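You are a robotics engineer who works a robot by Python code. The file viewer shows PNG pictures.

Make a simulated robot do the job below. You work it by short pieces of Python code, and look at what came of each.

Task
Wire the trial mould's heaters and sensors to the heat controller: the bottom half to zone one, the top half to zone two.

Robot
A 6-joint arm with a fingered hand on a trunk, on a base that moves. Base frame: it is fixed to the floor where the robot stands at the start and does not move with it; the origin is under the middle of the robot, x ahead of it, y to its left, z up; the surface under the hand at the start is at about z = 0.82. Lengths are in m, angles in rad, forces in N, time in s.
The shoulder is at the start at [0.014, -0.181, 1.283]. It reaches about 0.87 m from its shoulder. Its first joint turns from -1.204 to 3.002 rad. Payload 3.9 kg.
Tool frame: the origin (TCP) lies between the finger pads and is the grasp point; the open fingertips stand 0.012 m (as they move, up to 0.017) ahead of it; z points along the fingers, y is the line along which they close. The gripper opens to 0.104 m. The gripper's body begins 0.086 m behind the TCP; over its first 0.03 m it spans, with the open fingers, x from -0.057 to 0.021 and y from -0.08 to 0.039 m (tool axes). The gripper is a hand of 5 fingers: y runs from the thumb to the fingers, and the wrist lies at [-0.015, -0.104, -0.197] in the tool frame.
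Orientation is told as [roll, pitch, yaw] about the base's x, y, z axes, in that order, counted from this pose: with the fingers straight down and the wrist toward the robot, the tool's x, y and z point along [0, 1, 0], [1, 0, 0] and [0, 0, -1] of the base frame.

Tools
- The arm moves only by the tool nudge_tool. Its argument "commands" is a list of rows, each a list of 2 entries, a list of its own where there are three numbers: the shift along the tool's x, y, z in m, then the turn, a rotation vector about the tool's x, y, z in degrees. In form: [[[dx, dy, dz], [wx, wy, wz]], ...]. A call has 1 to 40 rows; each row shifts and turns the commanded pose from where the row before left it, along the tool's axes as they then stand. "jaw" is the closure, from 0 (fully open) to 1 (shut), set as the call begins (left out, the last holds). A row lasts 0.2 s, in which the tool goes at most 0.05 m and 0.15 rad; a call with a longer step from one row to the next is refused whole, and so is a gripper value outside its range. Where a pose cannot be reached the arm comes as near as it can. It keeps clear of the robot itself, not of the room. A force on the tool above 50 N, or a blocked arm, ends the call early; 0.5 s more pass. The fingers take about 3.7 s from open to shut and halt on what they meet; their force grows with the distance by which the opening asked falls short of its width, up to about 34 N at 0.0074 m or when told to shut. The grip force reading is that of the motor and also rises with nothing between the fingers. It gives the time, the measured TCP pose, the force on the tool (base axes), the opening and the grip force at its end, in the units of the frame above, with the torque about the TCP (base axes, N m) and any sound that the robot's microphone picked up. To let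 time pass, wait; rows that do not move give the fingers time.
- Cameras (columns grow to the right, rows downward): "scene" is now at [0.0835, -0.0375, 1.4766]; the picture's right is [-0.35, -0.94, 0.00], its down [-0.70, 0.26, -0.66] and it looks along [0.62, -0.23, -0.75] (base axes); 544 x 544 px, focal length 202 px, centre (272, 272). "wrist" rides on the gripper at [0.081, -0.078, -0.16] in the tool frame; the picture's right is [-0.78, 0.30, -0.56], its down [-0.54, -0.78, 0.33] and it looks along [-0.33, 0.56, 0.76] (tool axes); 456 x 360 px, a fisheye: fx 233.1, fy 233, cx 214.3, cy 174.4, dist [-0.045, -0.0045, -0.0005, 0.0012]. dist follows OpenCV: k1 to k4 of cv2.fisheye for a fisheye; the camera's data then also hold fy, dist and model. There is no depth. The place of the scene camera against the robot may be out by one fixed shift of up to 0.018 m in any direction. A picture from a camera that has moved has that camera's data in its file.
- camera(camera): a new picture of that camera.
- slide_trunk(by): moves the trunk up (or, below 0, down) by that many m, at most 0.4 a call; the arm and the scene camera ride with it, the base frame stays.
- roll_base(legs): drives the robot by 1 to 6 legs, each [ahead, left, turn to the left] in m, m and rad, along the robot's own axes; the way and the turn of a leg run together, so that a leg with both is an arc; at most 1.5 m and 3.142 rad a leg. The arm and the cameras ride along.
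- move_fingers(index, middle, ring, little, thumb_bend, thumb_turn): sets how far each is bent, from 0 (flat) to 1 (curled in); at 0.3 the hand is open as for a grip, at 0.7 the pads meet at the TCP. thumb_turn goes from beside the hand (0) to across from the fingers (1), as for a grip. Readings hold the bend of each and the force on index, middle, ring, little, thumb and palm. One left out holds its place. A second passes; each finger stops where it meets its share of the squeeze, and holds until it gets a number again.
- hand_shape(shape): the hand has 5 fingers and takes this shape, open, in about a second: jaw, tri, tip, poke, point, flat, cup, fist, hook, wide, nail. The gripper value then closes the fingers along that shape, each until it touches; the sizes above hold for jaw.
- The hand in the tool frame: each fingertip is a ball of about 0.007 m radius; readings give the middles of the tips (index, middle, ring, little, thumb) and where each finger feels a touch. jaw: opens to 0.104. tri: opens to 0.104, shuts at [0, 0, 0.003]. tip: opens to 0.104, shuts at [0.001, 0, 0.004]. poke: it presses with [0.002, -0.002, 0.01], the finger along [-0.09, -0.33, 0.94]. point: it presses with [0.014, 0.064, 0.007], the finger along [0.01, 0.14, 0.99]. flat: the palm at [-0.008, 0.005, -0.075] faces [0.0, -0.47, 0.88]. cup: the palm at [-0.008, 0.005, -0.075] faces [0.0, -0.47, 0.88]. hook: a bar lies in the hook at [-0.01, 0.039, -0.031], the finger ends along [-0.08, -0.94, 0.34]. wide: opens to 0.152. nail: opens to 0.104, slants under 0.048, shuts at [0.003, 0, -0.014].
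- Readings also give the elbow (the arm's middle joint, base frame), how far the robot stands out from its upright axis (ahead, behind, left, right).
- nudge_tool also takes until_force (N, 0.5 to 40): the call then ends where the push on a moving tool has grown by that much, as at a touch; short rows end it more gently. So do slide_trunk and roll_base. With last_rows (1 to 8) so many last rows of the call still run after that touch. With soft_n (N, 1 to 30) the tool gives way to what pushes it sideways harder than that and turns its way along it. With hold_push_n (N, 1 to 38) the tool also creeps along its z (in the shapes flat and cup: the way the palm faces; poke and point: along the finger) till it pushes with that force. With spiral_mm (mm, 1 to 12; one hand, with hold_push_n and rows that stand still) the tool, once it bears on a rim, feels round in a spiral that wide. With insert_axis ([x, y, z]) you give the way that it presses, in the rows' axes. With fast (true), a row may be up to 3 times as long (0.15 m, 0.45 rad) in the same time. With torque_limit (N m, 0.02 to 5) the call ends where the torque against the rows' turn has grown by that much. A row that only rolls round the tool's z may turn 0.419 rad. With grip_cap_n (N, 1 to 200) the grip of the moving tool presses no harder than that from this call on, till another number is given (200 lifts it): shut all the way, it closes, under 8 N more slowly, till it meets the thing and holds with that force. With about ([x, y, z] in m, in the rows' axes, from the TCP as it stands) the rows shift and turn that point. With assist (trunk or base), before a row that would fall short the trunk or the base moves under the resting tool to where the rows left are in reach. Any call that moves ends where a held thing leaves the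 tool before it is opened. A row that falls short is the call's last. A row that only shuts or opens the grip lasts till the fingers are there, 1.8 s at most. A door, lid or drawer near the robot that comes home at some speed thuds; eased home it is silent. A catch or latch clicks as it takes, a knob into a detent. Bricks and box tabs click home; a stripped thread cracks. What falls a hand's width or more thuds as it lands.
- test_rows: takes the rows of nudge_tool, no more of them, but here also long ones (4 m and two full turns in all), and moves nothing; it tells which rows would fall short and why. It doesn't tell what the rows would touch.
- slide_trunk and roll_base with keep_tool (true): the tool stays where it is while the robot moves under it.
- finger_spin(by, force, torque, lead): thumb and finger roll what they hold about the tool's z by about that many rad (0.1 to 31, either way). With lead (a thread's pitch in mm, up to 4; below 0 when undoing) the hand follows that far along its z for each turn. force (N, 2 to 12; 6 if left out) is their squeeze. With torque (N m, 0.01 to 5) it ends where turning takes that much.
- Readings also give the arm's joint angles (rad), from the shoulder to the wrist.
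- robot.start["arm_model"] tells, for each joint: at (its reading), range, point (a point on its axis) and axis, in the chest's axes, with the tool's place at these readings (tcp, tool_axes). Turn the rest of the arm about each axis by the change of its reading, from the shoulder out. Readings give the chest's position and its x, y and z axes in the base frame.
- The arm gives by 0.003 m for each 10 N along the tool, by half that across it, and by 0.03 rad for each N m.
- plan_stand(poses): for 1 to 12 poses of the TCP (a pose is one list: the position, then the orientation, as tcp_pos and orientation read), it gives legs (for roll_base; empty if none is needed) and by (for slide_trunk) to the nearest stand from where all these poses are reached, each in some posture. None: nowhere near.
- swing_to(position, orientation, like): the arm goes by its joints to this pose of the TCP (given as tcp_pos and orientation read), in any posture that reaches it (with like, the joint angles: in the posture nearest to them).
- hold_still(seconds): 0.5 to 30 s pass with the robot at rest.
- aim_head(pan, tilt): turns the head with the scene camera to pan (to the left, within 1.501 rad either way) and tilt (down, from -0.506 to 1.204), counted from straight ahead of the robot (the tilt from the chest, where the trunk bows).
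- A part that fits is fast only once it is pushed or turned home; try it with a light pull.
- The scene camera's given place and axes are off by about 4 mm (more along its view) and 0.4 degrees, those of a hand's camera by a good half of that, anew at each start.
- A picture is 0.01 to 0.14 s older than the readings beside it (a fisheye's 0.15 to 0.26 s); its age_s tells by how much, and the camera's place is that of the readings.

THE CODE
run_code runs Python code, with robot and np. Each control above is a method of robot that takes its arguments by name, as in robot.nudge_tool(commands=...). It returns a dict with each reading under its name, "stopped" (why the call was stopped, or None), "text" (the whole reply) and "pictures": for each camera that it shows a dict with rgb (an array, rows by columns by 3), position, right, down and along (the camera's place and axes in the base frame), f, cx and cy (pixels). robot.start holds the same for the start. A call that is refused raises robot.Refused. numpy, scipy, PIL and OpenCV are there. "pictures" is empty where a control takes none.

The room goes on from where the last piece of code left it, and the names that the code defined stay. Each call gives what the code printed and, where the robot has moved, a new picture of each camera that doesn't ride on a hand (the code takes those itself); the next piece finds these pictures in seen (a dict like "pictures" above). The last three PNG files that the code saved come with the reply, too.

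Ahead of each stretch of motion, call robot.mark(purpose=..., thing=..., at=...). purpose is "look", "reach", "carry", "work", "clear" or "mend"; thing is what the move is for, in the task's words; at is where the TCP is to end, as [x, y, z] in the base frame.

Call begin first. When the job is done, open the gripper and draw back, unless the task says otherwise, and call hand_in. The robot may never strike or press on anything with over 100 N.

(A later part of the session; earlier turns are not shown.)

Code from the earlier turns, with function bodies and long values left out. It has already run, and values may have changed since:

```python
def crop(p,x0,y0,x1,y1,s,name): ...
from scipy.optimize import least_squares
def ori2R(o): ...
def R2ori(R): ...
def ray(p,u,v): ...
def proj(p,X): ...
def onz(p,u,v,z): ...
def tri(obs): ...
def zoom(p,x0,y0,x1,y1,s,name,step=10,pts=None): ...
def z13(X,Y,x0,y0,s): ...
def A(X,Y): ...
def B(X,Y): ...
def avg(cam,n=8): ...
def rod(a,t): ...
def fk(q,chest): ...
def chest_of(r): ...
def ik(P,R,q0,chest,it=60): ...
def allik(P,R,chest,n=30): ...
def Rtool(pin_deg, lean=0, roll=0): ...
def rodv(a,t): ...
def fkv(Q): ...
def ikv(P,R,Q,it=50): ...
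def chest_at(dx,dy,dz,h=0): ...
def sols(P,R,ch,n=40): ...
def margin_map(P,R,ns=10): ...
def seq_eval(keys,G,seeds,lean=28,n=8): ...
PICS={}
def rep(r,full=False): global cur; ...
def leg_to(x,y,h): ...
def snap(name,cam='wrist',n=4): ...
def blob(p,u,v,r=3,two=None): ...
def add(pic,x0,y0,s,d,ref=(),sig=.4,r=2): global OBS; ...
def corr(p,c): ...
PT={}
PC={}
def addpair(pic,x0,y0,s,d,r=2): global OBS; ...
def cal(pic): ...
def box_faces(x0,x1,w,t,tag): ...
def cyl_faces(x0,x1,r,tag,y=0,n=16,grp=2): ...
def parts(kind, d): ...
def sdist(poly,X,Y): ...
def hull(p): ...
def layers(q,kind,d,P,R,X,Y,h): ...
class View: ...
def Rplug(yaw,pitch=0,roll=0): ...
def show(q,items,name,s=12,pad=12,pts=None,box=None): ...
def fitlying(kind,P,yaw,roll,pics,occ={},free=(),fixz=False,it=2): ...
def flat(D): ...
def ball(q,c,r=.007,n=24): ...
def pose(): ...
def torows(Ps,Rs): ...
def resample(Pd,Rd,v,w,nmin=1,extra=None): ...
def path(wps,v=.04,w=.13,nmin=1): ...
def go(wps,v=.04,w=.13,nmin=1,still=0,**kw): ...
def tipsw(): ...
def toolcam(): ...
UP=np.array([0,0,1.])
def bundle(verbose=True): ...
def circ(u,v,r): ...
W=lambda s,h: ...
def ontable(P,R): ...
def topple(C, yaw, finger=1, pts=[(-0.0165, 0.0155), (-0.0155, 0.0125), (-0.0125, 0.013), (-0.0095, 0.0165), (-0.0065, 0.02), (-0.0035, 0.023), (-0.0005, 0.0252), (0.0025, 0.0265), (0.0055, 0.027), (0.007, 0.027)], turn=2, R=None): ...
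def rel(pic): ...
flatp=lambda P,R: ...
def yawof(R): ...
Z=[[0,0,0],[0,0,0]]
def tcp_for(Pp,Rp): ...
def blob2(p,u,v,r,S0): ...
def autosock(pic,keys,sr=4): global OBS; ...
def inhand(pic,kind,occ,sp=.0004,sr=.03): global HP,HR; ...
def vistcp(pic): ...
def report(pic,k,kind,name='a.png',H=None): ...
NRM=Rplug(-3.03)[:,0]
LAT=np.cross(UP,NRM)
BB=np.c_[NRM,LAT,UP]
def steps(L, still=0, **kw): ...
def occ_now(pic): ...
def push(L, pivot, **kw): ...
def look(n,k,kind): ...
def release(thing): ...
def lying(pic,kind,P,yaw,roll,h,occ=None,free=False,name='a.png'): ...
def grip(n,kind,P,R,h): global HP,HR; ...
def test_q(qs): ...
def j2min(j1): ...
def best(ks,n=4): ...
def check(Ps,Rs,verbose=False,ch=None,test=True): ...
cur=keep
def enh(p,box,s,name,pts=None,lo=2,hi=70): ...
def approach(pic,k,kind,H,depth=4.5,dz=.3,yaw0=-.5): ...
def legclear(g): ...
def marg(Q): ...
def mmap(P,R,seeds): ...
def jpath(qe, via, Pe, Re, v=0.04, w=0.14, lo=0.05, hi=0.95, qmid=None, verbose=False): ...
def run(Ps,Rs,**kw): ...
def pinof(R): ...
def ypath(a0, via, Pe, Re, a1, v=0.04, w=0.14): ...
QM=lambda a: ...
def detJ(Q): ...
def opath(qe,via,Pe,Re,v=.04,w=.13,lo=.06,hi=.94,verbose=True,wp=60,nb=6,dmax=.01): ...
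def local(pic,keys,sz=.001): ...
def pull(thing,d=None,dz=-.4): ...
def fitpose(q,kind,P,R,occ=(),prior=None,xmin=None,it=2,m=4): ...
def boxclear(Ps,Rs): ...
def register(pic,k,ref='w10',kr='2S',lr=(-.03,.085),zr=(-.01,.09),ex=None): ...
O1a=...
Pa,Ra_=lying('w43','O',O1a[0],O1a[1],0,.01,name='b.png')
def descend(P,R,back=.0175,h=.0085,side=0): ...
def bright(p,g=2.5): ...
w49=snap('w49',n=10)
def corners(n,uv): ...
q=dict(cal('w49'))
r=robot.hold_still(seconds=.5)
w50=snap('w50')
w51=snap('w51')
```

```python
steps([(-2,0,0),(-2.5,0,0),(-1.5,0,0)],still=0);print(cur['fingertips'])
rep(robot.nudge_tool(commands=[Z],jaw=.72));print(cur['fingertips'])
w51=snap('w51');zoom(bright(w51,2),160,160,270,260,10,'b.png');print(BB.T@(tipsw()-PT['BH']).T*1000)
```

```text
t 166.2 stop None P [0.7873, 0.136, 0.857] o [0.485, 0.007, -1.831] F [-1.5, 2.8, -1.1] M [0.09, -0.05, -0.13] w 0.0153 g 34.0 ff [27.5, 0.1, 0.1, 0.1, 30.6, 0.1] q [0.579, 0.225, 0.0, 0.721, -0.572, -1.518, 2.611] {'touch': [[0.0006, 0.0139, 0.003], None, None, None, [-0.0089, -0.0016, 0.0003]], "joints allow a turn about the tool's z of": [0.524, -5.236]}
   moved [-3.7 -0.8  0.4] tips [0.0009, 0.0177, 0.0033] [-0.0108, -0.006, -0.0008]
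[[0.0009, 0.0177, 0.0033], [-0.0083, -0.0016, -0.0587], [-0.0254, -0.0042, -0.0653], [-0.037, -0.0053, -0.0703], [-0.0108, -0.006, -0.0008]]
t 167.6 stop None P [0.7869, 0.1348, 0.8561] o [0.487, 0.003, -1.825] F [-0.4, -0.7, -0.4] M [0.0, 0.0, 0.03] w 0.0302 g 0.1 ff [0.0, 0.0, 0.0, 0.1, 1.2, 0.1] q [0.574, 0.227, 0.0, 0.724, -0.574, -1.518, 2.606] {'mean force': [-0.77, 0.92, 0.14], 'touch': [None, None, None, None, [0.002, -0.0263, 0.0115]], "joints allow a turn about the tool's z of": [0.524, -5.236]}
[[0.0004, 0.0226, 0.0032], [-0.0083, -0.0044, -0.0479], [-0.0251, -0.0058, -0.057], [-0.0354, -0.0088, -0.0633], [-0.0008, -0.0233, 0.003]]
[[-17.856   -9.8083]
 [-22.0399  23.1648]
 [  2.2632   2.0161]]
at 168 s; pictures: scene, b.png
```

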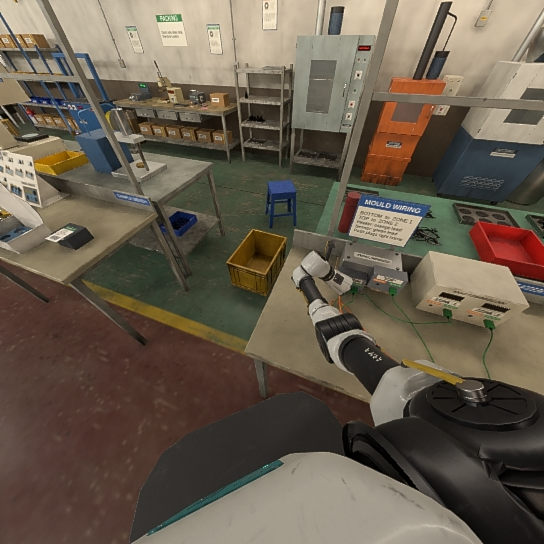

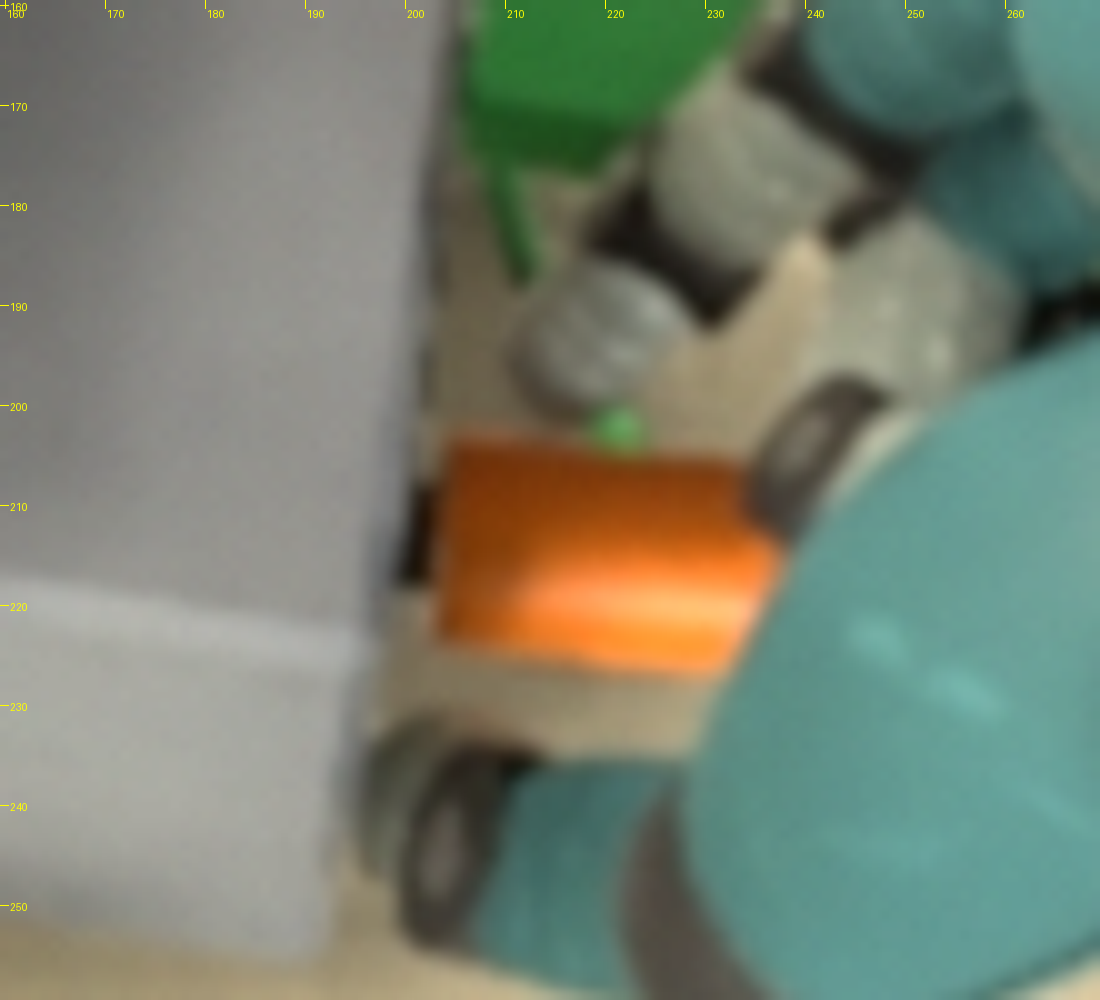

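```python
q=rel('w51');zt=tipsw().mean(0)[2]-.001
A=np.array([onz(q,*u,zt) for u in [(204.7,203.4),(203.2,223.6),(230,205.4),(229,226.8),(201,213)]])
print('plug edges rel tips mid',((A-tipsw().mean(0))@BB*1000).round(1));print(proj(q,tipsw()))
dl=float(((A[:4].mean(0)-tipsw().mean(0))@LAT)*1000);print(dl)
dl=np.clip(dl,-2,2)
steps([(-39*f,dl*f,0) for f in (.1,.2,.22,.22,.17,.09)],still=0)
w52=snap('w52',n=8);zoom(bright(w52,1.7),150,170,260,260,10,'b.png',pts=proj(rel('w52'),tipsw()));print(BB.T@(tipsw()-PT['BH']).T*1000)
```

```text
plug edges rel tips mid [[  5.8 -11.5  -1. ]
 [  4.9   7.8  -1. ]
 [-16.8 -13.   -1. ]
 [-17.3   7.6  -1. ]
 [  8.   -1.7  -1. ]]
[[217.0375 193.4909]
 [202.3451 239.7872]]
-2.2727163613471077
t 169.2 stop None P [0.7499, 0.1366, 0.8573] o [0.487, 0.003, -1.825] F [-0.7, -0.1, 0.5] M [-0.02, 0.0, -0.01] w 0.0276 g 0.0 ff [0.0, 0.0, 0.1, 0.0, 0.0, 0.1] q [0.424, 0.202, 0.0, 0.979, -0.571, -1.63, 2.583] {"joints allow a turn about the tool's z of": [0.524, -5.236]}
   moved [-37.   -0.2   1.2] tips [0.0004, 0.0226, 0.0032] [0.0008, -0.0224, 0.0045]
[[-54.8994 -44.9581]
 [-22.1981  21.7033]
 [  3.4632   2.6365]]
at 169 s; pictures: scene, b.png
```

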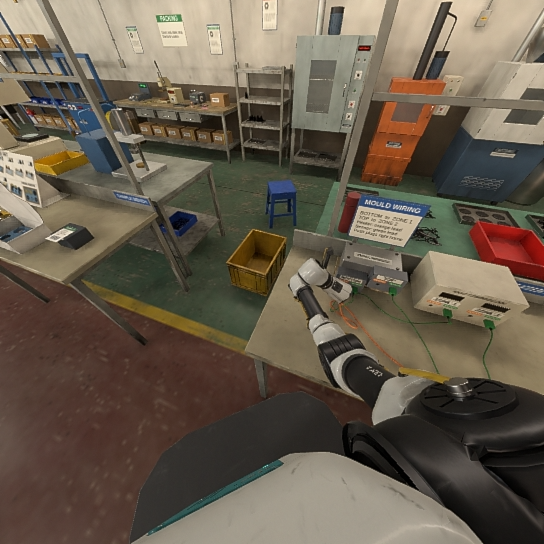

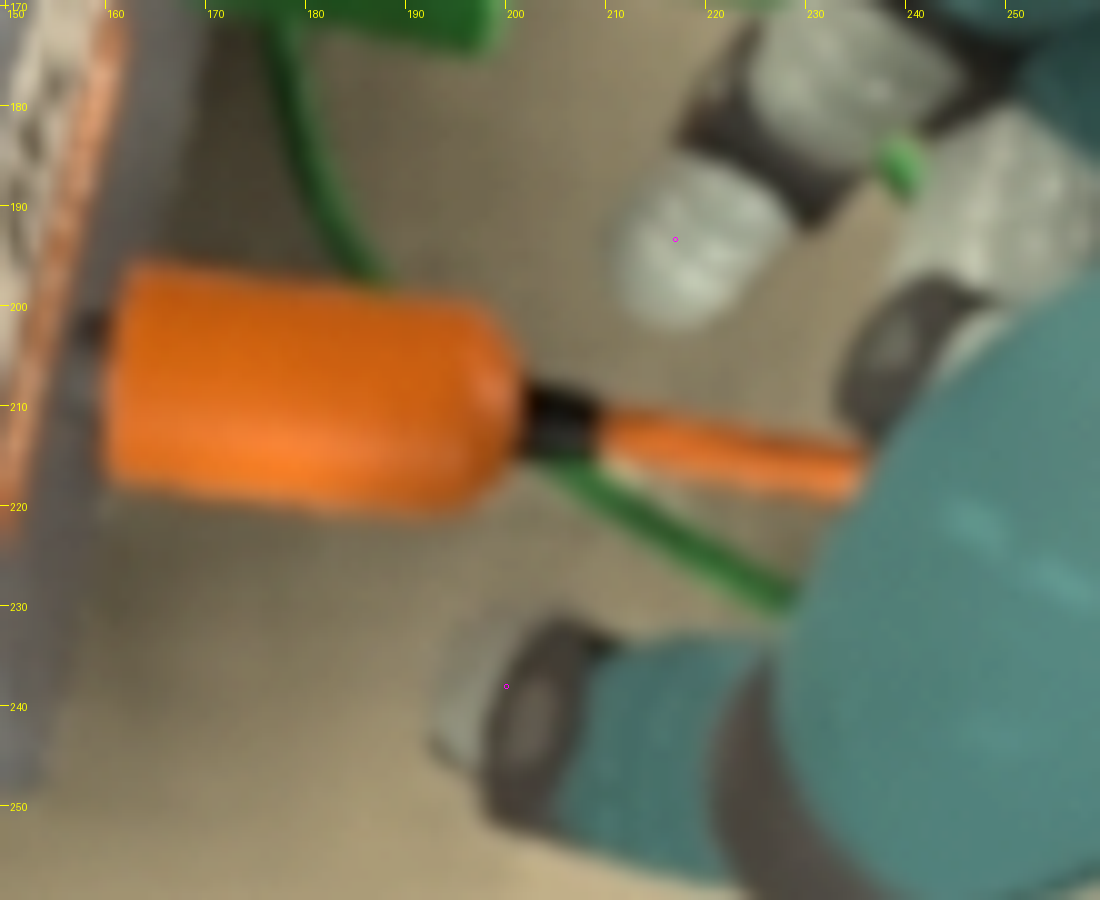

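```python
q=rel('w52');m=tipsw().mean(0)
for dz in (.003,.0045):
    A=np.array([onz(q,*u,m[2]-dz) for u in [(163,195.6),(160,217.3),(195,199.4),(192,221.3),(201.5,211.3),(209,212.2),(230,216),(156.5,205.5)]])
    print(((A-m)@BB*1000).round(1).tolist())
print(((tipsw()-m)@BB*1000).round(1))
```

```text
[[43.0, -13.2, -3.0], [41.5, 8.1, -3.0], [13.9, -14.5, -3.0], [13.6, 7.0, -3.0], [6.7, -3.8, -3.0], [0.1, -3.9, -3.0], [-18.8, -3.0, -3.0], [46.8, -2.4, -3.0]]
[[43.3, -14.0, -4.5], [41.7, 7.5, -4.5], [13.9, -15.2, -4.5], [13.7, 6.4, -4.5], [6.7, -4.4, -4.5], [-0.0, -4.6, -4.5], [-19.1, -3.7, -4.5], [47.1, -3.1, -4.5]]
[[ -5.  -22.    0.4]
 [  5.   22.   -0.4]]
at 169 s; pictures: none, as the robot has not moved
```

```python
steps([(-1.2,-1.3,-1.3),(-1,-1.2,-1.2),(-.3,-.8,-.8)],still=1,jaw=.955)
w53=snap('w53',n=6);zoom(bright(w53,1.7),150,170,260,260,10,'b.png',pts=proj(rel('w53'),tipsw()));print(BB.T@(tipsw()-PT['BH']).T*1000)
```

```text
t 170.4 stop None P [0.7472, 0.1334, 0.8538] o [0.487, 0.003, -1.825] F [0.5, 0.5, 1.2] M [0.03, 0.0, 0.01] w 0.0049 g 0.2 ff [0.0, 0.0, 0.0, 0.0, 0.0, 0.1] q [0.41, 0.204, 0.0, 0.99, -0.567, -1.628, 2.585] {"joints allow a turn about the tool's z of": [0.524, -5.236]}
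   moved [-2.5 -3.3 -3.5] tips [0.0011, 0.0096, 0.0036] [0.0001, -0.0113, 0.0035]
[[-54.0375 -50.7698]
 [-12.9601   7.7049]
 [ -0.0237  -0.3406]]
at 171 s; pictures: scene, b.png
```

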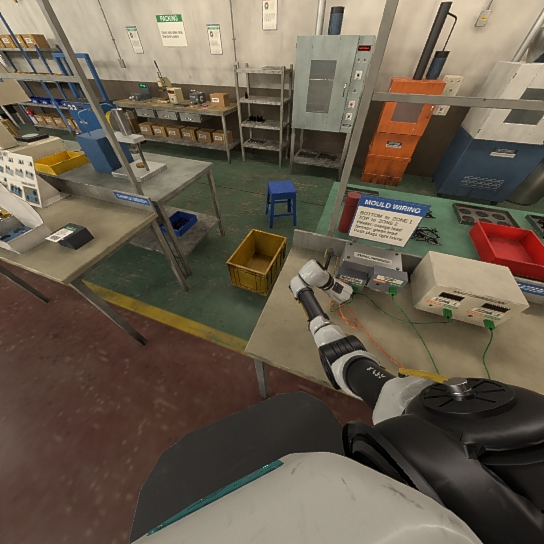

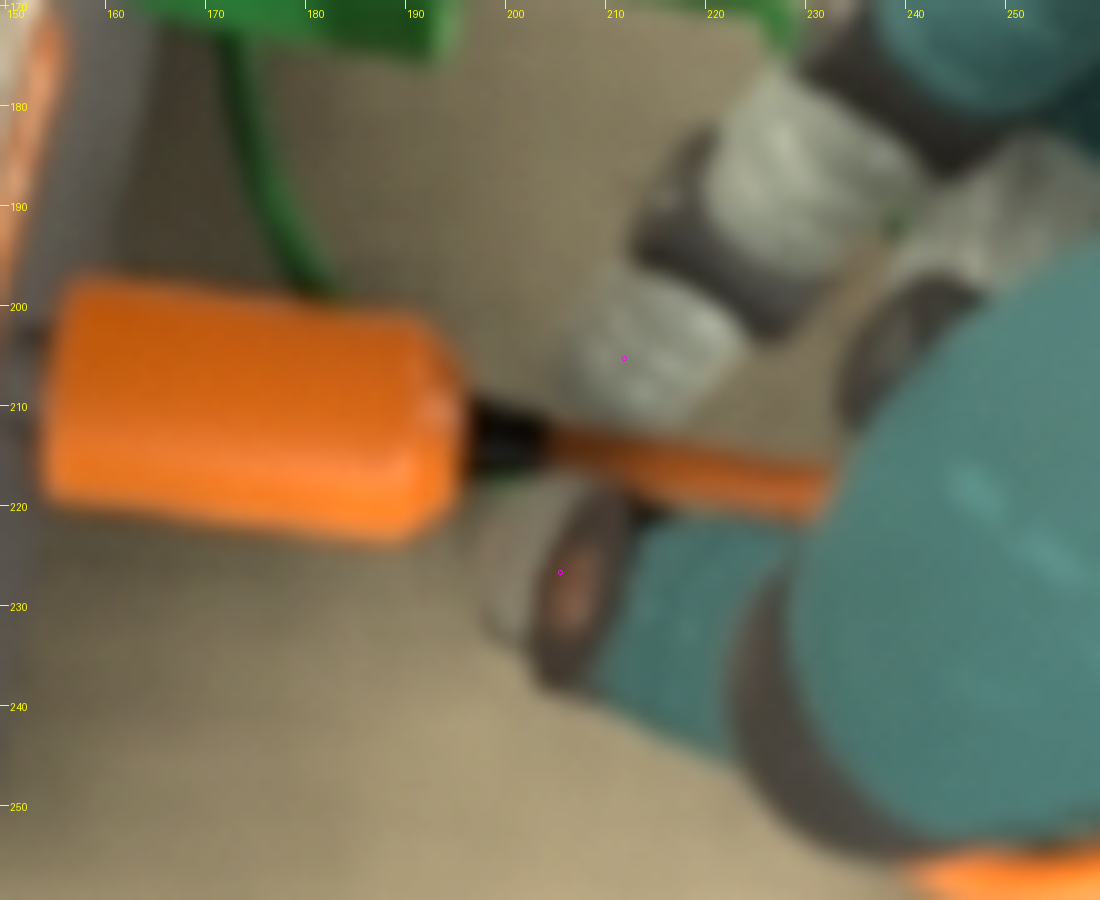

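```python
robot.mark(purpose='work',thing='press the heater plug home in the BOTTOM half heater socket',at=(pose()[0]+.014*NRM).tolist())
steps([(2,0,0),(2.5,0,0),(2.5,0,0)],until_force=6.);print(cur.get('heard'))
steps([(1.5,0,0)]+[(2.2,0,0)]*7+[(1.5,0,0)],jaw=.99,until_force=22.);print(cur.get('heard'))
w54=snap('w54',n=6);zoom(bright(w54,1.7),150,170,260,260,10,'b.png',pts=proj(rel('w54'),tipsw()));print(BB.T@(tipsw()-PT['BH']).T*1000)
```

```text
t 172.0 stop None P [0.7525, 0.1328, 0.8534] o [0.487, 0.003, -1.825] F [-0.8, 0.6, 0.9] M [-0.02, 0.0, 0.06] w 0.0043 g 0.1 ff [0.0, 0.0, 0.0, 0.0, 1.5, 0.0] q [0.433, 0.209, 0.0, 0.949, -0.565, -1.611, 2.588] {'touch': [None, None, None, None, [0.0029, -0.0059, 0.004]], "joints allow a turn about the tool's z of": [0.524, -5.236]}
   moved [ 5.3 -0.3 -0.4] tips [0.0011, 0.0096, 0.0036] [-0.0008, -0.0097, 0.0031]
None
t 174.2 stop None P [0.7614, 0.1321, 0.8469] o [0.47, -0.002, -1.835] F [-20.6, 4.7, -2.4] M [-0.04, -0.03, -0.23] w 0.0002 g 33.5 ff [31.6, 0.0, 0.0, 0.0, 18.3, 0.1] q [0.489, 0.216, 0.0, 0.838, -0.557, -1.571, 2.602] {'touch': [[0.0044, 0.0039, -0.0016], None, None, None, [-0.003, 0.0014, -0.0078]], "joints allow a turn about the tool's z of": [0.524, -5.236]}
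   moved [ 8.9 -0.2 -6.5] tips [0.0023, 0.0039, 0.0036] [-0.0076, 0.001, -0.0007]
None
[[-37.6935 -47.6198]
 [ -8.1677  -3.0737]
 [ -6.3884  -7.0441]]
at 174 s; pictures: scene, b.png
```

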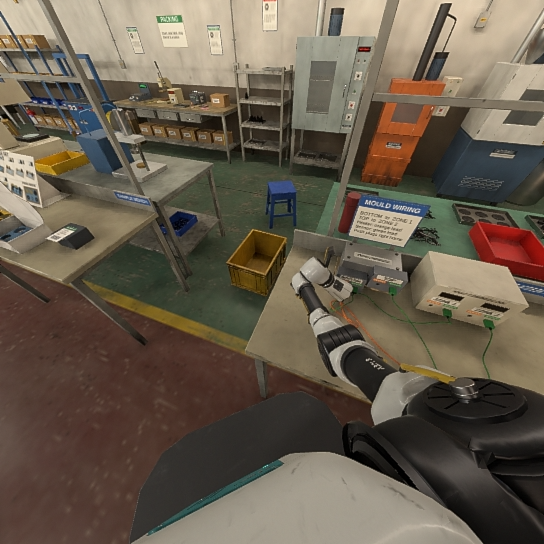

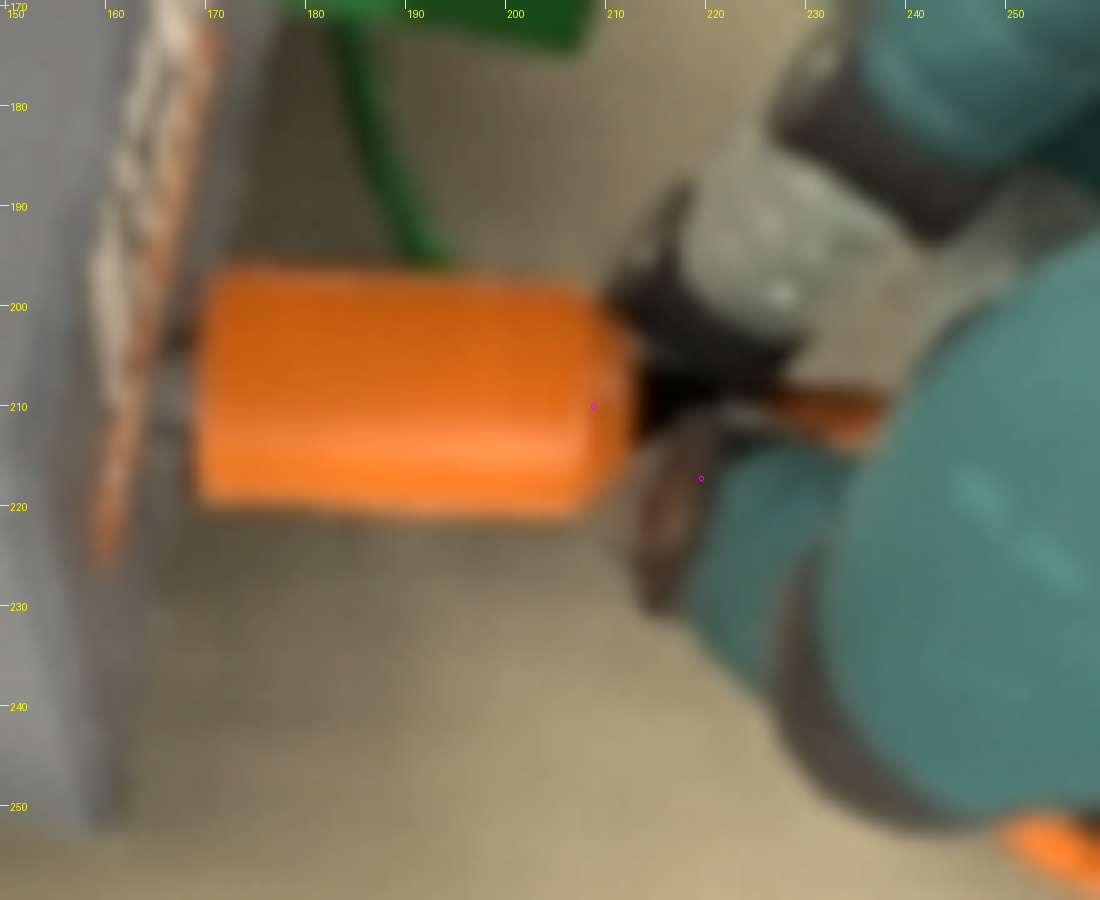

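```python
robot.mark(purpose='mend',thing='set the fingertips behind the heater plug again',at=[.751,.133,.8565])
steps([(-3.5,0,0),(-4,0,0)]);print(cur['fingertips'])
steps([(-2.5,0,0),(-3,0,0),(-3,0,.8),(-2.5,0,1.2),(-1.5,0,1.)],jaw=.82)
w55=snap('w55',n=6);zoom(bright(w55,1.7),140,170,250,260,10,'b.png',pts=proj(rel('w55'),tipsw()));print(BB.T@(tipsw()-PT['BH']).T*1000)
```

```text
t 174.9 stop None P [0.7602, 0.1315, 0.8463] o [0.473, 0.001, -1.834] F [-10.7, 3.4, -4.0] M [-0.01, 0.0, -0.19] w 0.0002 g 33.6 ff [29.2, 0.0, 0.0, 0.1, 18.5, 0.0] q [0.469, 0.215, 0.0, 0.871, -0.559, -1.581, 2.601] {'touch': [[0.0034, 0.0042, -0.0027], None, None, None, [-0.0021, 0.0015, -0.0067]], "joints allow a turn about the tool's z of": [0.524, -5.236]}
   moved [-1.2 -0.7 -0.6] tips [0.0028, 0.0023, 0.0025] [-0.0072, 0.0005, -0.0012]
[[0.0028, 0.0023, 0.0025], [-0.0086, -0.0016, -0.0593], [-0.0248, -0.0049, -0.065], [-0.0368, -0.0061, -0.0702], [-0.0072, 0.0005, -0.0012]]
t 176.3 stop None P [0.7511, 0.132, 0.8569] o [0.485, 0.003, -1.827] F [-0.3, -0.2, -0.6] M [-0.01, -0.01, 0.01] w 0.0209 g 0.1 ff [0.1, 0.0, 0.1, 0.0, 0.1, 0.1] q [0.421, 0.211, 0.0, 0.979, -0.564, -1.627, 2.58] {"joints allow a turn about the tool's z of": [0.524, -5.236]}
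   moved [-9.1  0.  10.6] tips [-0.0001, 0.0167, 0.0042] [-0.0001, -0.0178, 0.0032]
[[-52.2927 -45.7836]
 [-20.9448  12.9359]
 [  1.9594   2.9476]]
at 176 s; pictures: scene, b.png
```

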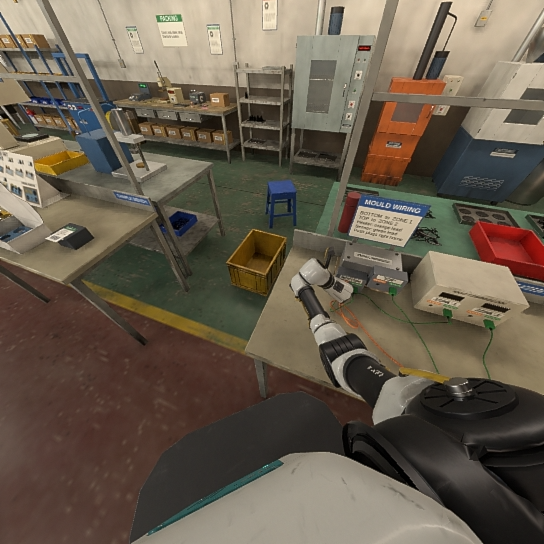

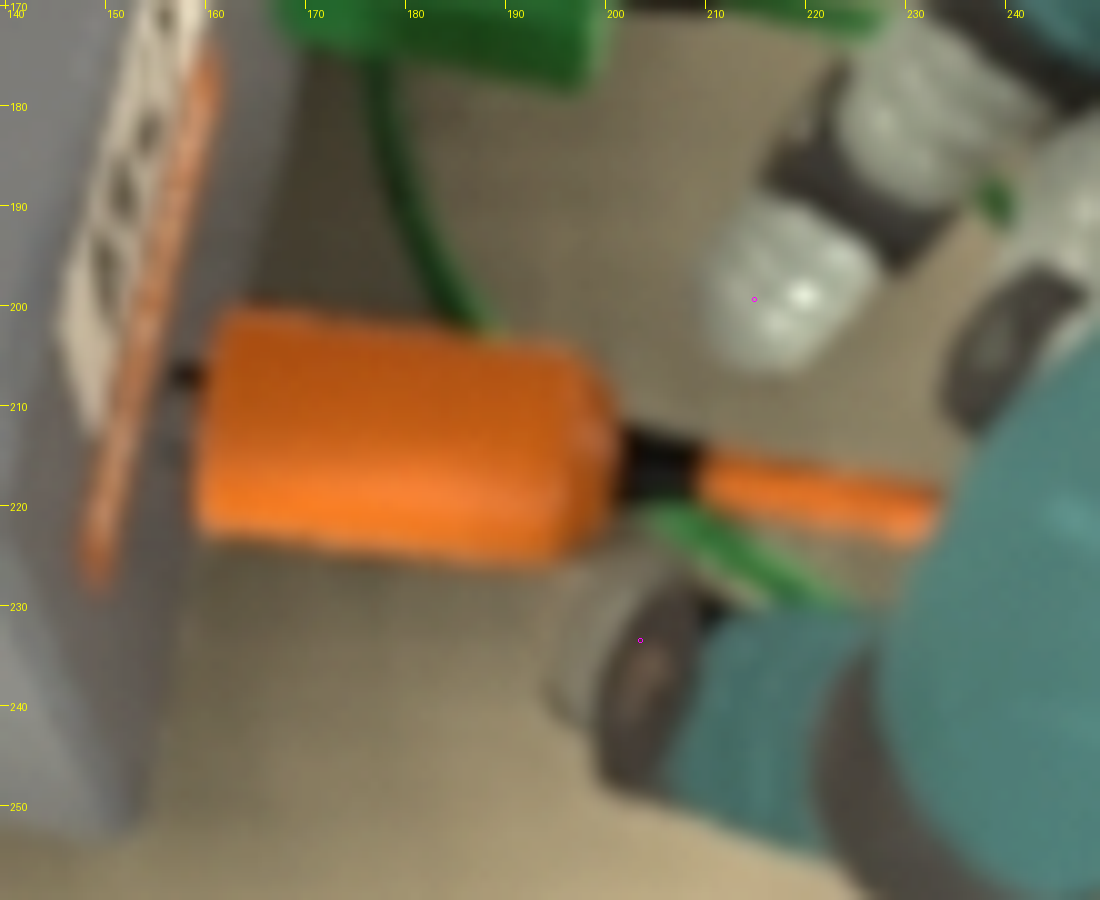

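```python
def tinfo(k):
    P,R=pose();T=tipsw();print('   tips',((T-PT[k])@BB*1000).round(1).tolist(),'touch',[None if cur.get('touch') is None or cur['touch'][i] is None else (BB.T@R@(np.array(cur['touch'][i])-cur['fingertips'][i])*1000).round(1).tolist() for i in (0,4)],'F',(BB.T@np.array(cur.get('mean force',cur['force']))).round(1),cur.get('heard'))
steps([(-1.2,.8,0)],still=1,jaw=.955);tinfo('BH')
robot.mark(purpose='work',thing='press the heater plug home in the BOTTOM half heater socket',at=(pose()[0]+.011*NRM).tolist())
steps([(2,0,0),(2.5,.1,.1),(2.5,.3,.4),(2.5,.8,.9),(2,.8,.8)],until_force=15.);tinfo('BH')
w56=snap('w56',n=6);zoom(bright(w56,1.7),140,170,250,260,10,'b.png',pts=proj(rel('w56'),tipsw()))
```

```text
t 177.4 stop None P [0.7513, 0.1326, 0.8558] o [0.485, 0.003, -1.827] F [0.0, 1.8, 0.1] M [0.0, 0.05, -0.01] w 0.0072 g 16.6 ff [3.9, 0.0, 0.0, 0.0, 5.3, 0.1] q [0.419, 0.209, 0.0, 0.983, -0.564, -1.628, 2.58] {'touch': [[0.0025, 0.0018, 0.0046], None, None, None, [0.0013, -0.0043, 0.003]], "joints allow a turn about the tool's z of": [0.524, -5.236]}
   moved [ 0.2  0.6 -1.1] tips [0.0005, 0.0067, 0.0036] [-0.0006, -0.0088, 0.0018]
   tips [[-49.9, -10.6, 1.7], [-48.5, 4.9, 2.8]] touch [[3.2, 4.3, 0.1], [1.3, -4.9, -0.2]] F [-0.1  1.8  0.1] None
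t 178.9 stop None P [0.7591, 0.1328, 0.8565] o [0.48, 0.0, -1.828] F [-7.9, 1.0, -0.6] M [0.0, 0.06, -0.03] w 0.0038 g 2.1 ff [4.6, 0.1, 0.1, 0.0, 3.7, 0.1] q [0.457, 0.213, 0.0, 0.923, -0.564, -1.611, 2.581] {'touch': [[0.0029, 0.0051, 0.006], None, None, None, [-0.0018, -0.0053, 0.0041]], "joints allow a turn about the tool's z of": [0.524, -5.236]}
   moved [7.8 0.6 0.7] tips [0.0008, 0.0089, 0.0041] [-0.0047, -0.0087, 0.0019]
   tips [[-42.1, -12.2, 2.1], [-44.3, 6.2, 1.5]] touch [[3.5, 3.2, -0.7], [2.8, -4.1, -0.6]] F [-7.9  0.6 -0.6] None
at 179 s; pictures: scene, b.png
```

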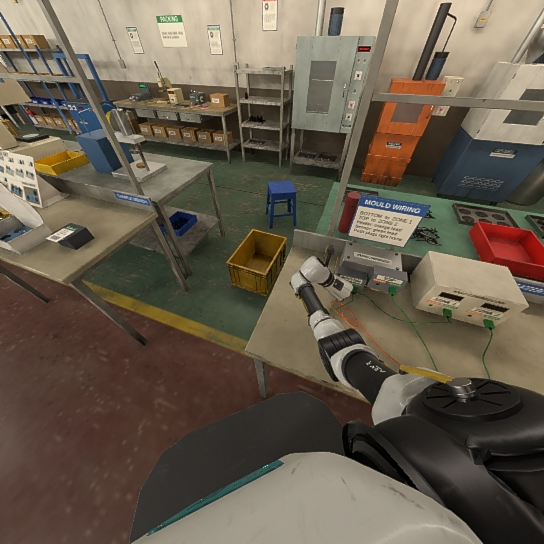

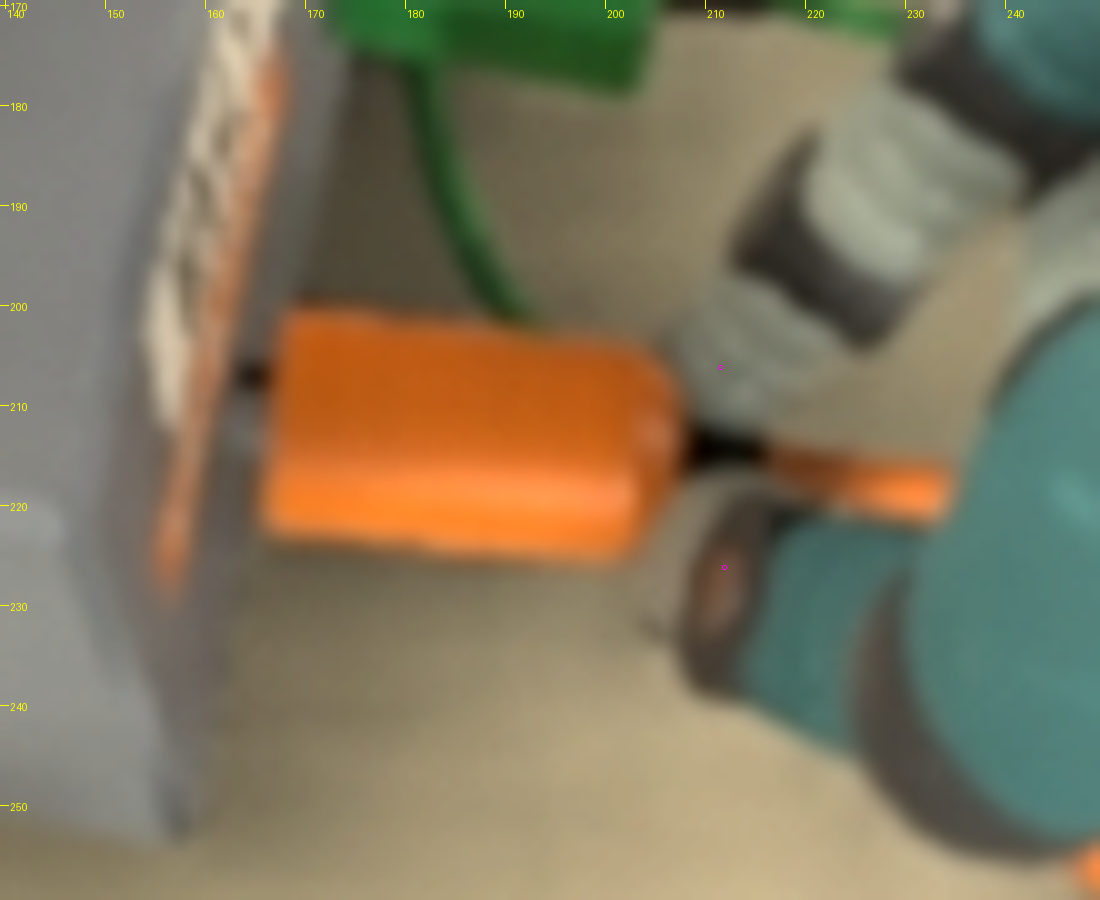

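```python
steps([(2,.6,.5)]*4,until_force=20.);tinfo('BH')
if not cur.get('heard'):
    m=(tipsw().mean(0)-PT['BH'])@BB*1000
    if abs(m[1]+2.5)<2 and abs(m[2]-1.3)<2:
        steps([(2,.5-(m[1]+2.3)*.2,.55-(m[2]-1.3)*.2)]*3,until_force=14.);tinfo('BH')
w57=snap('w57',n=6);zoom(bright(w57,1.7),140,170,250,260,10,'b.png',pts=proj(rel('w57'),tipsw()))
```

```text
t 180.3 stop None P [0.7644, 0.1346, 0.8593] o [0.479, -0.003, -1.83] F [-11.4, 0.2, -0.5] M [0.0, 0.04, -0.04] w 0.0031 g 1.2 ff [6.8, 0.1, 0.1, 0.0, 5.1, 0.0] q [0.49, 0.215, 0.0, 0.874, -0.565, -1.597, 2.583] {'touch': [[0.0015, 0.0067, 0.0059], None, None, None, [-0.0017, -0.0065, 0.004]], "joints allow a turn about the tool's z of": [0.524, -5.236], 'heard': 'snap'}
   moved [5.2 2.1 2.8] tips [0.0016, 0.0107, 0.0047] [-0.0064, -0.0091, 0.0015]
   tips [[-36.3, -12.1, 4.8], [-40.6, 9.0, 3.9]] touch [[1.3, 3.8, -1.1], [4.7, -3.6, -0.0]] F [-11.4  -0.4  -0.5] snap
at 180 s; pictures: scene, b.png
```

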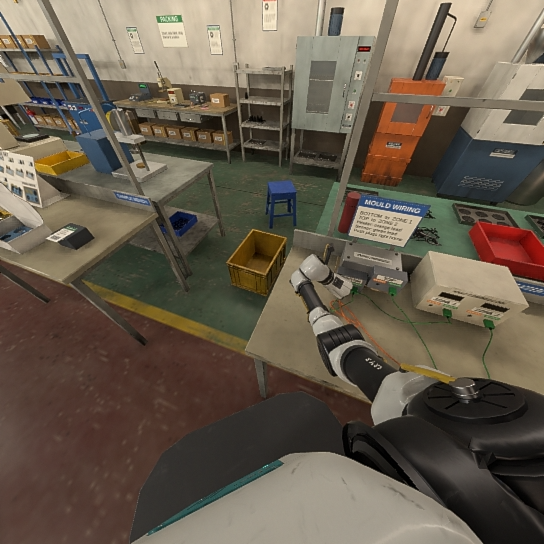

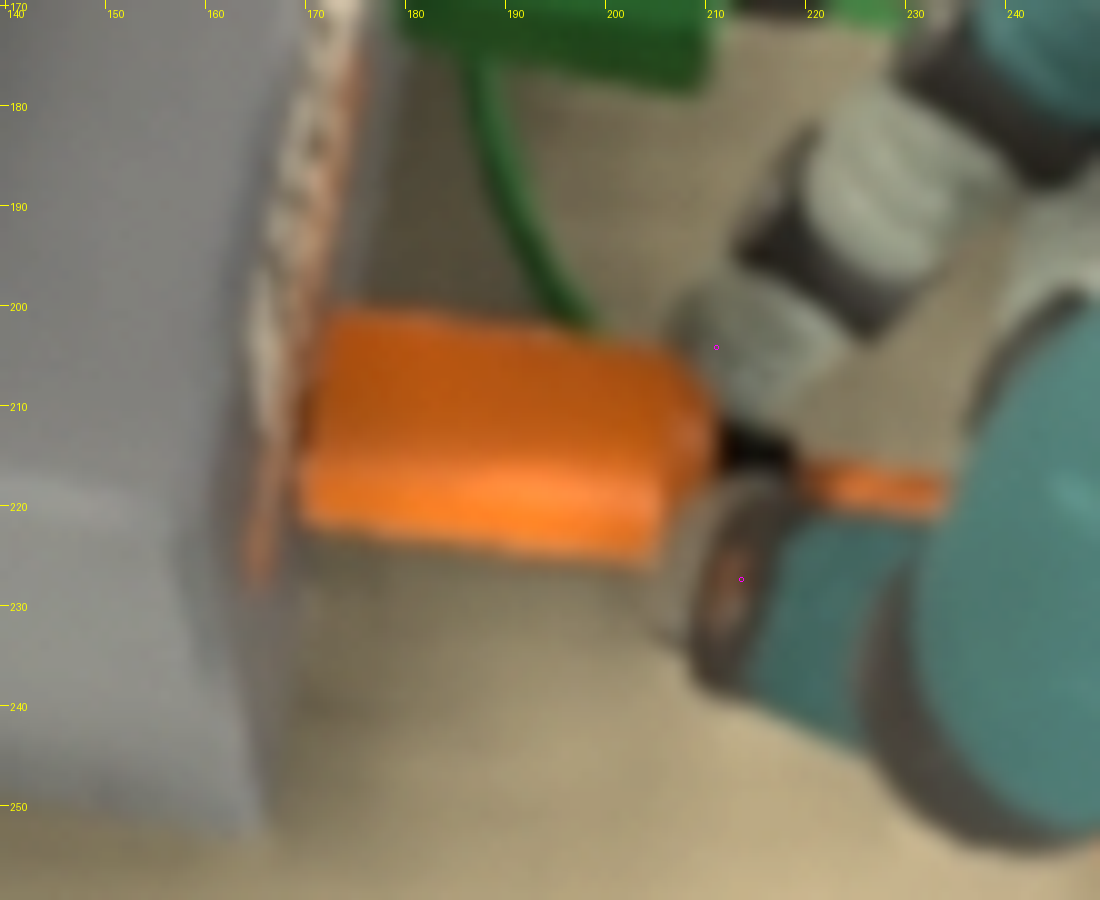

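```python
robot.mark(purpose='work',thing='light pull on the BOTTOM heater plug',at=(pose()[0]+.014*NRM-.003*UP).tolist())
steps([(-1,-1.2,-1.6),(-.5,-1.2,-1.8),(0,-.7,-1.2),(1.5,-.3,-.5),(3.5,0,0),(3.5,0,0),(2,0,0)],jaw=.73,until_force=6.);tinfo('BH')
w58=snap('w58',n=6);zoom(bright(w58,1.7),150,170,260,260,10,'b.png',pts=proj(rel('w58'),tipsw()))
```

```text
t 182.2 stop None P [0.7799, 0.1311, 0.8551] o [0.487, 0.003, -1.827] F [0.2, -0.8, 0.4] M [0.02, 0.0, 0.03] w 0.028 g 0.0 ff [0.0, 0.0, 0.1, 0.0, 0.0, 0.0] q [0.532, 0.227, 0.0, 0.794, -0.567, -1.546, 2.597] {"joints allow a turn about the tool's z of": [0.524, -5.236]}
   moved [15.7 -2.7 -4.2] tips [-0.0003, 0.0212, 0.0047] [-0.0004, -0.0216, 0.0036]
   tips [[-24.3, -24.7, -0.4], [-16.3, 17.3, 0.7]] touch [None, None] F [ 0.2 -0.8  0.4] None
at 182 s; pictures: scene, b.png
```

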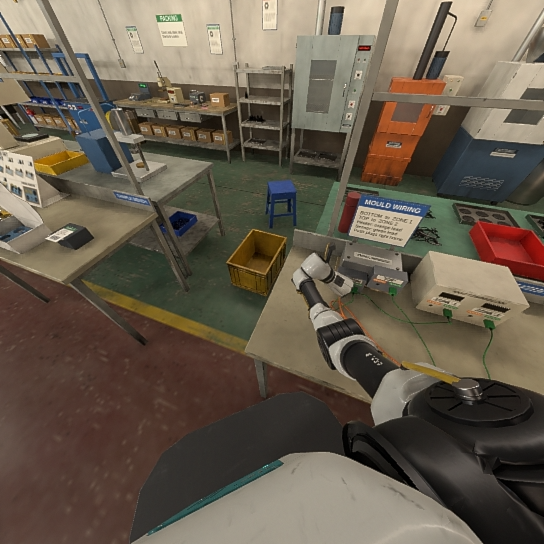

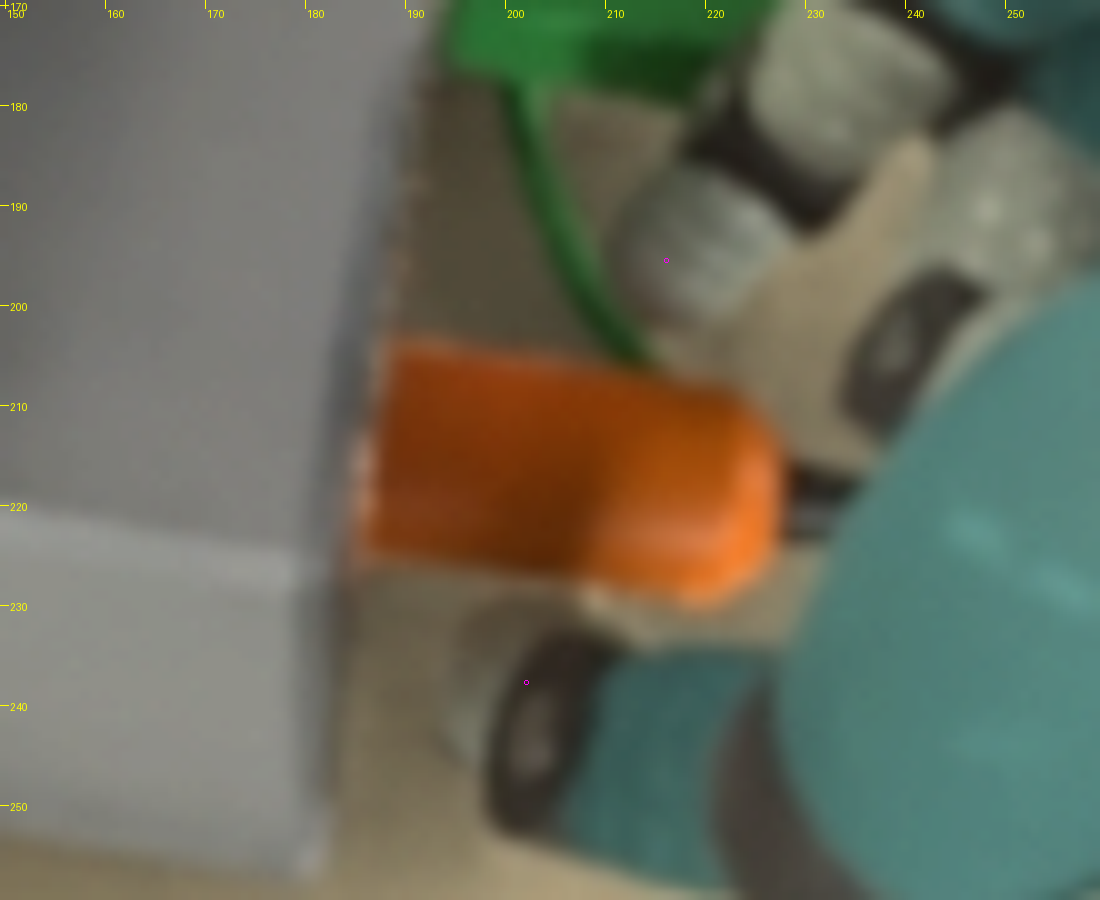

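```python
steps([(0,.6,1.)],still=1,jaw=1.0);tinfo('BH')
if cur['finger forces'][0]<5: rep(robot.nudge_tool(commands=[Z],jaw=1.0));tinfo('BH')
pull('the BOTTOM heater plug',float(np.clip((3.8-cur['force'][0])*.65,1.5,3.2)),dz=-.6);tinfo('BH')
w59=snap('w59',n=6);zoom(bright(w59,1.7),150,170,260,260,10,'b.png',pts=proj(rel('w59'),tipsw()))
```

```text
t 183.9 stop None P [0.7794, 0.1347, 0.8563] o [0.485, 0.005, -1.823] F [4.3, 1.8, -0.8] M [0.0, 0.01, 0.02] w 0.0091 g 34.6 ff [29.5, 0.0, 0.1, 0.0, 30.9, 0.1] q [0.529, 0.225, 0.0, 0.805, -0.567, -1.55, 2.594] {'touch': [[0.0, 0.0093, 0.0045], None, None, None, [0.0004, -0.0098, 0.0028]], "joints allow a turn about the tool's z of": [0.524, -5.236]}
   moved [-0.7  3.6  1.2] tips [0.0007, 0.0113, 0.0039] [-0.0009, -0.0154, 0.0023]
   tips [[-22.5, -11.6, 2.0], [-19.3, 15.0, 2.8]] touch [[0.1, 2.0, -0.8], [0.2, -5.8, 0.1]] F [ 4.2  2.  -0.8] None
t 185.5 stop None P [0.779, 0.1348, 0.8561] o [0.489, 0.005, -1.824] F [5.9, 1.1, -0.1] M [-0.01, -0.01, 0.03] w 0.0091 g 33.6 ff [29.5, 0.0, 0.1, 0.1, 30.8, 0.0] q [0.525, 0.223, 0.0, 0.81, -0.569, -1.55, 2.597] {'mean force': [6.12, 0.46, -0.1], 'touch': [[0.0001, 0.0089, 0.0045], None, None, None, [-0.0001, -0.0097, 0.003]], "joints allow a turn about the tool's z of": [0.524, -5.236]}
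   moved [-0.4  0.1 -0.2] tips [0.0007, 0.0113, 0.0039] [-0.0006, -0.0147, 0.003]
   tips [[-22.9, -11.5, 1.8], [-19.3, 14.3, 2.1]] touch [[0.2, 2.4, -0.8], [-0.6, -5.0, 0.2]] F [ 6.1  0.8 -0.1] None
at 186 s; pictures: scene, b.png
```

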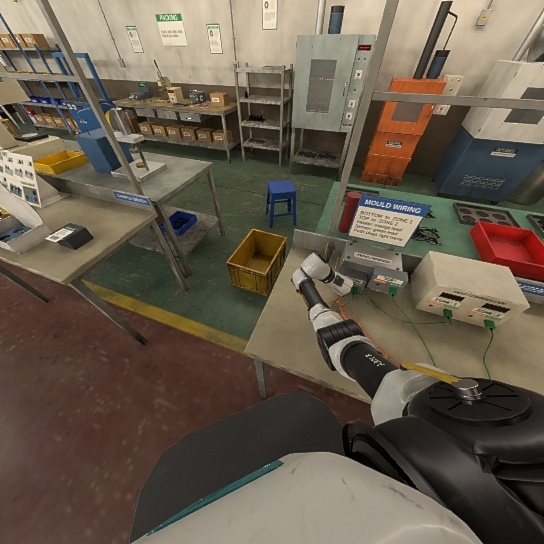

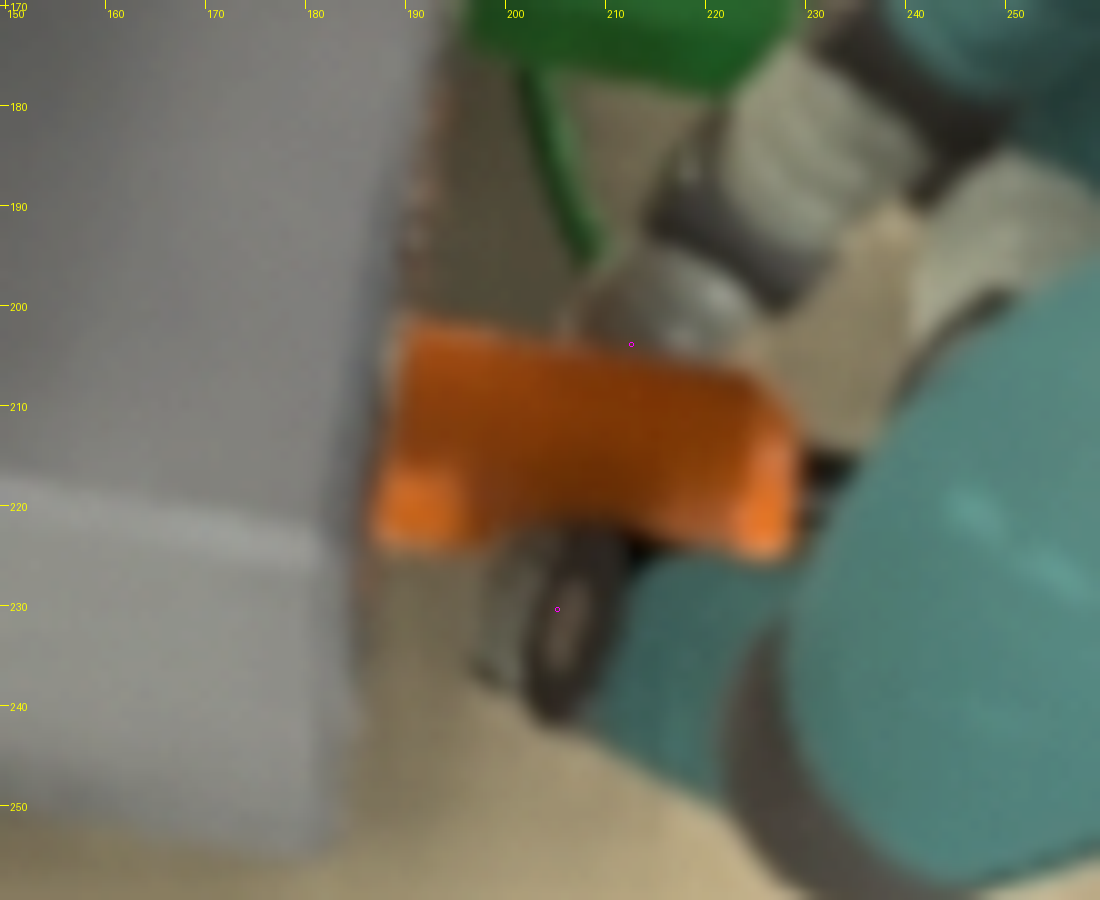

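```python
release('the BOTTOM heater plug')
w60=snap('w60',n=6);s12=snap('s12',cam='scene')
zoom(bright(w60,1.7),150,170,260,260,10,'b.png')
print(Pa,Ra_,O1a)
zoom(w60,0,0,456,360,2,'a.png',step=20)
zoom(s12,300,240,544,420,5,'c.png')
```

```text
t 188.3 stop None P [0.7806, 0.1339, 0.8569] o [0.487, 0.005, -1.825] F [0.7, -0.2, -0.9] M [0.02, 0.04, -0.01] w 0.0352 g 0.0 ff [0.0, 0.0, 0.0, 0.0, 0.0, 0.1] q [0.536, 0.225, 0.0, 0.787, -0.569, -1.541, 2.599] {'mean force': [0.22, 0.14, -0.03], "joints allow a turn about the tool's z of": [0.524, -5.236]}
[ 0.4895 -0.1442  0.83  ] [[-0.5088  0.8609  0.0006]
 [-0.8609 -0.5088  0.0042]
 [ 0.0039  0.0017  1.    ]] (array([ 0.4902, -0.1437,  0.8294]), np.float64(-120.74538909058637))
at 188 s; pictures: scene, b.png, a.png, c.png
```

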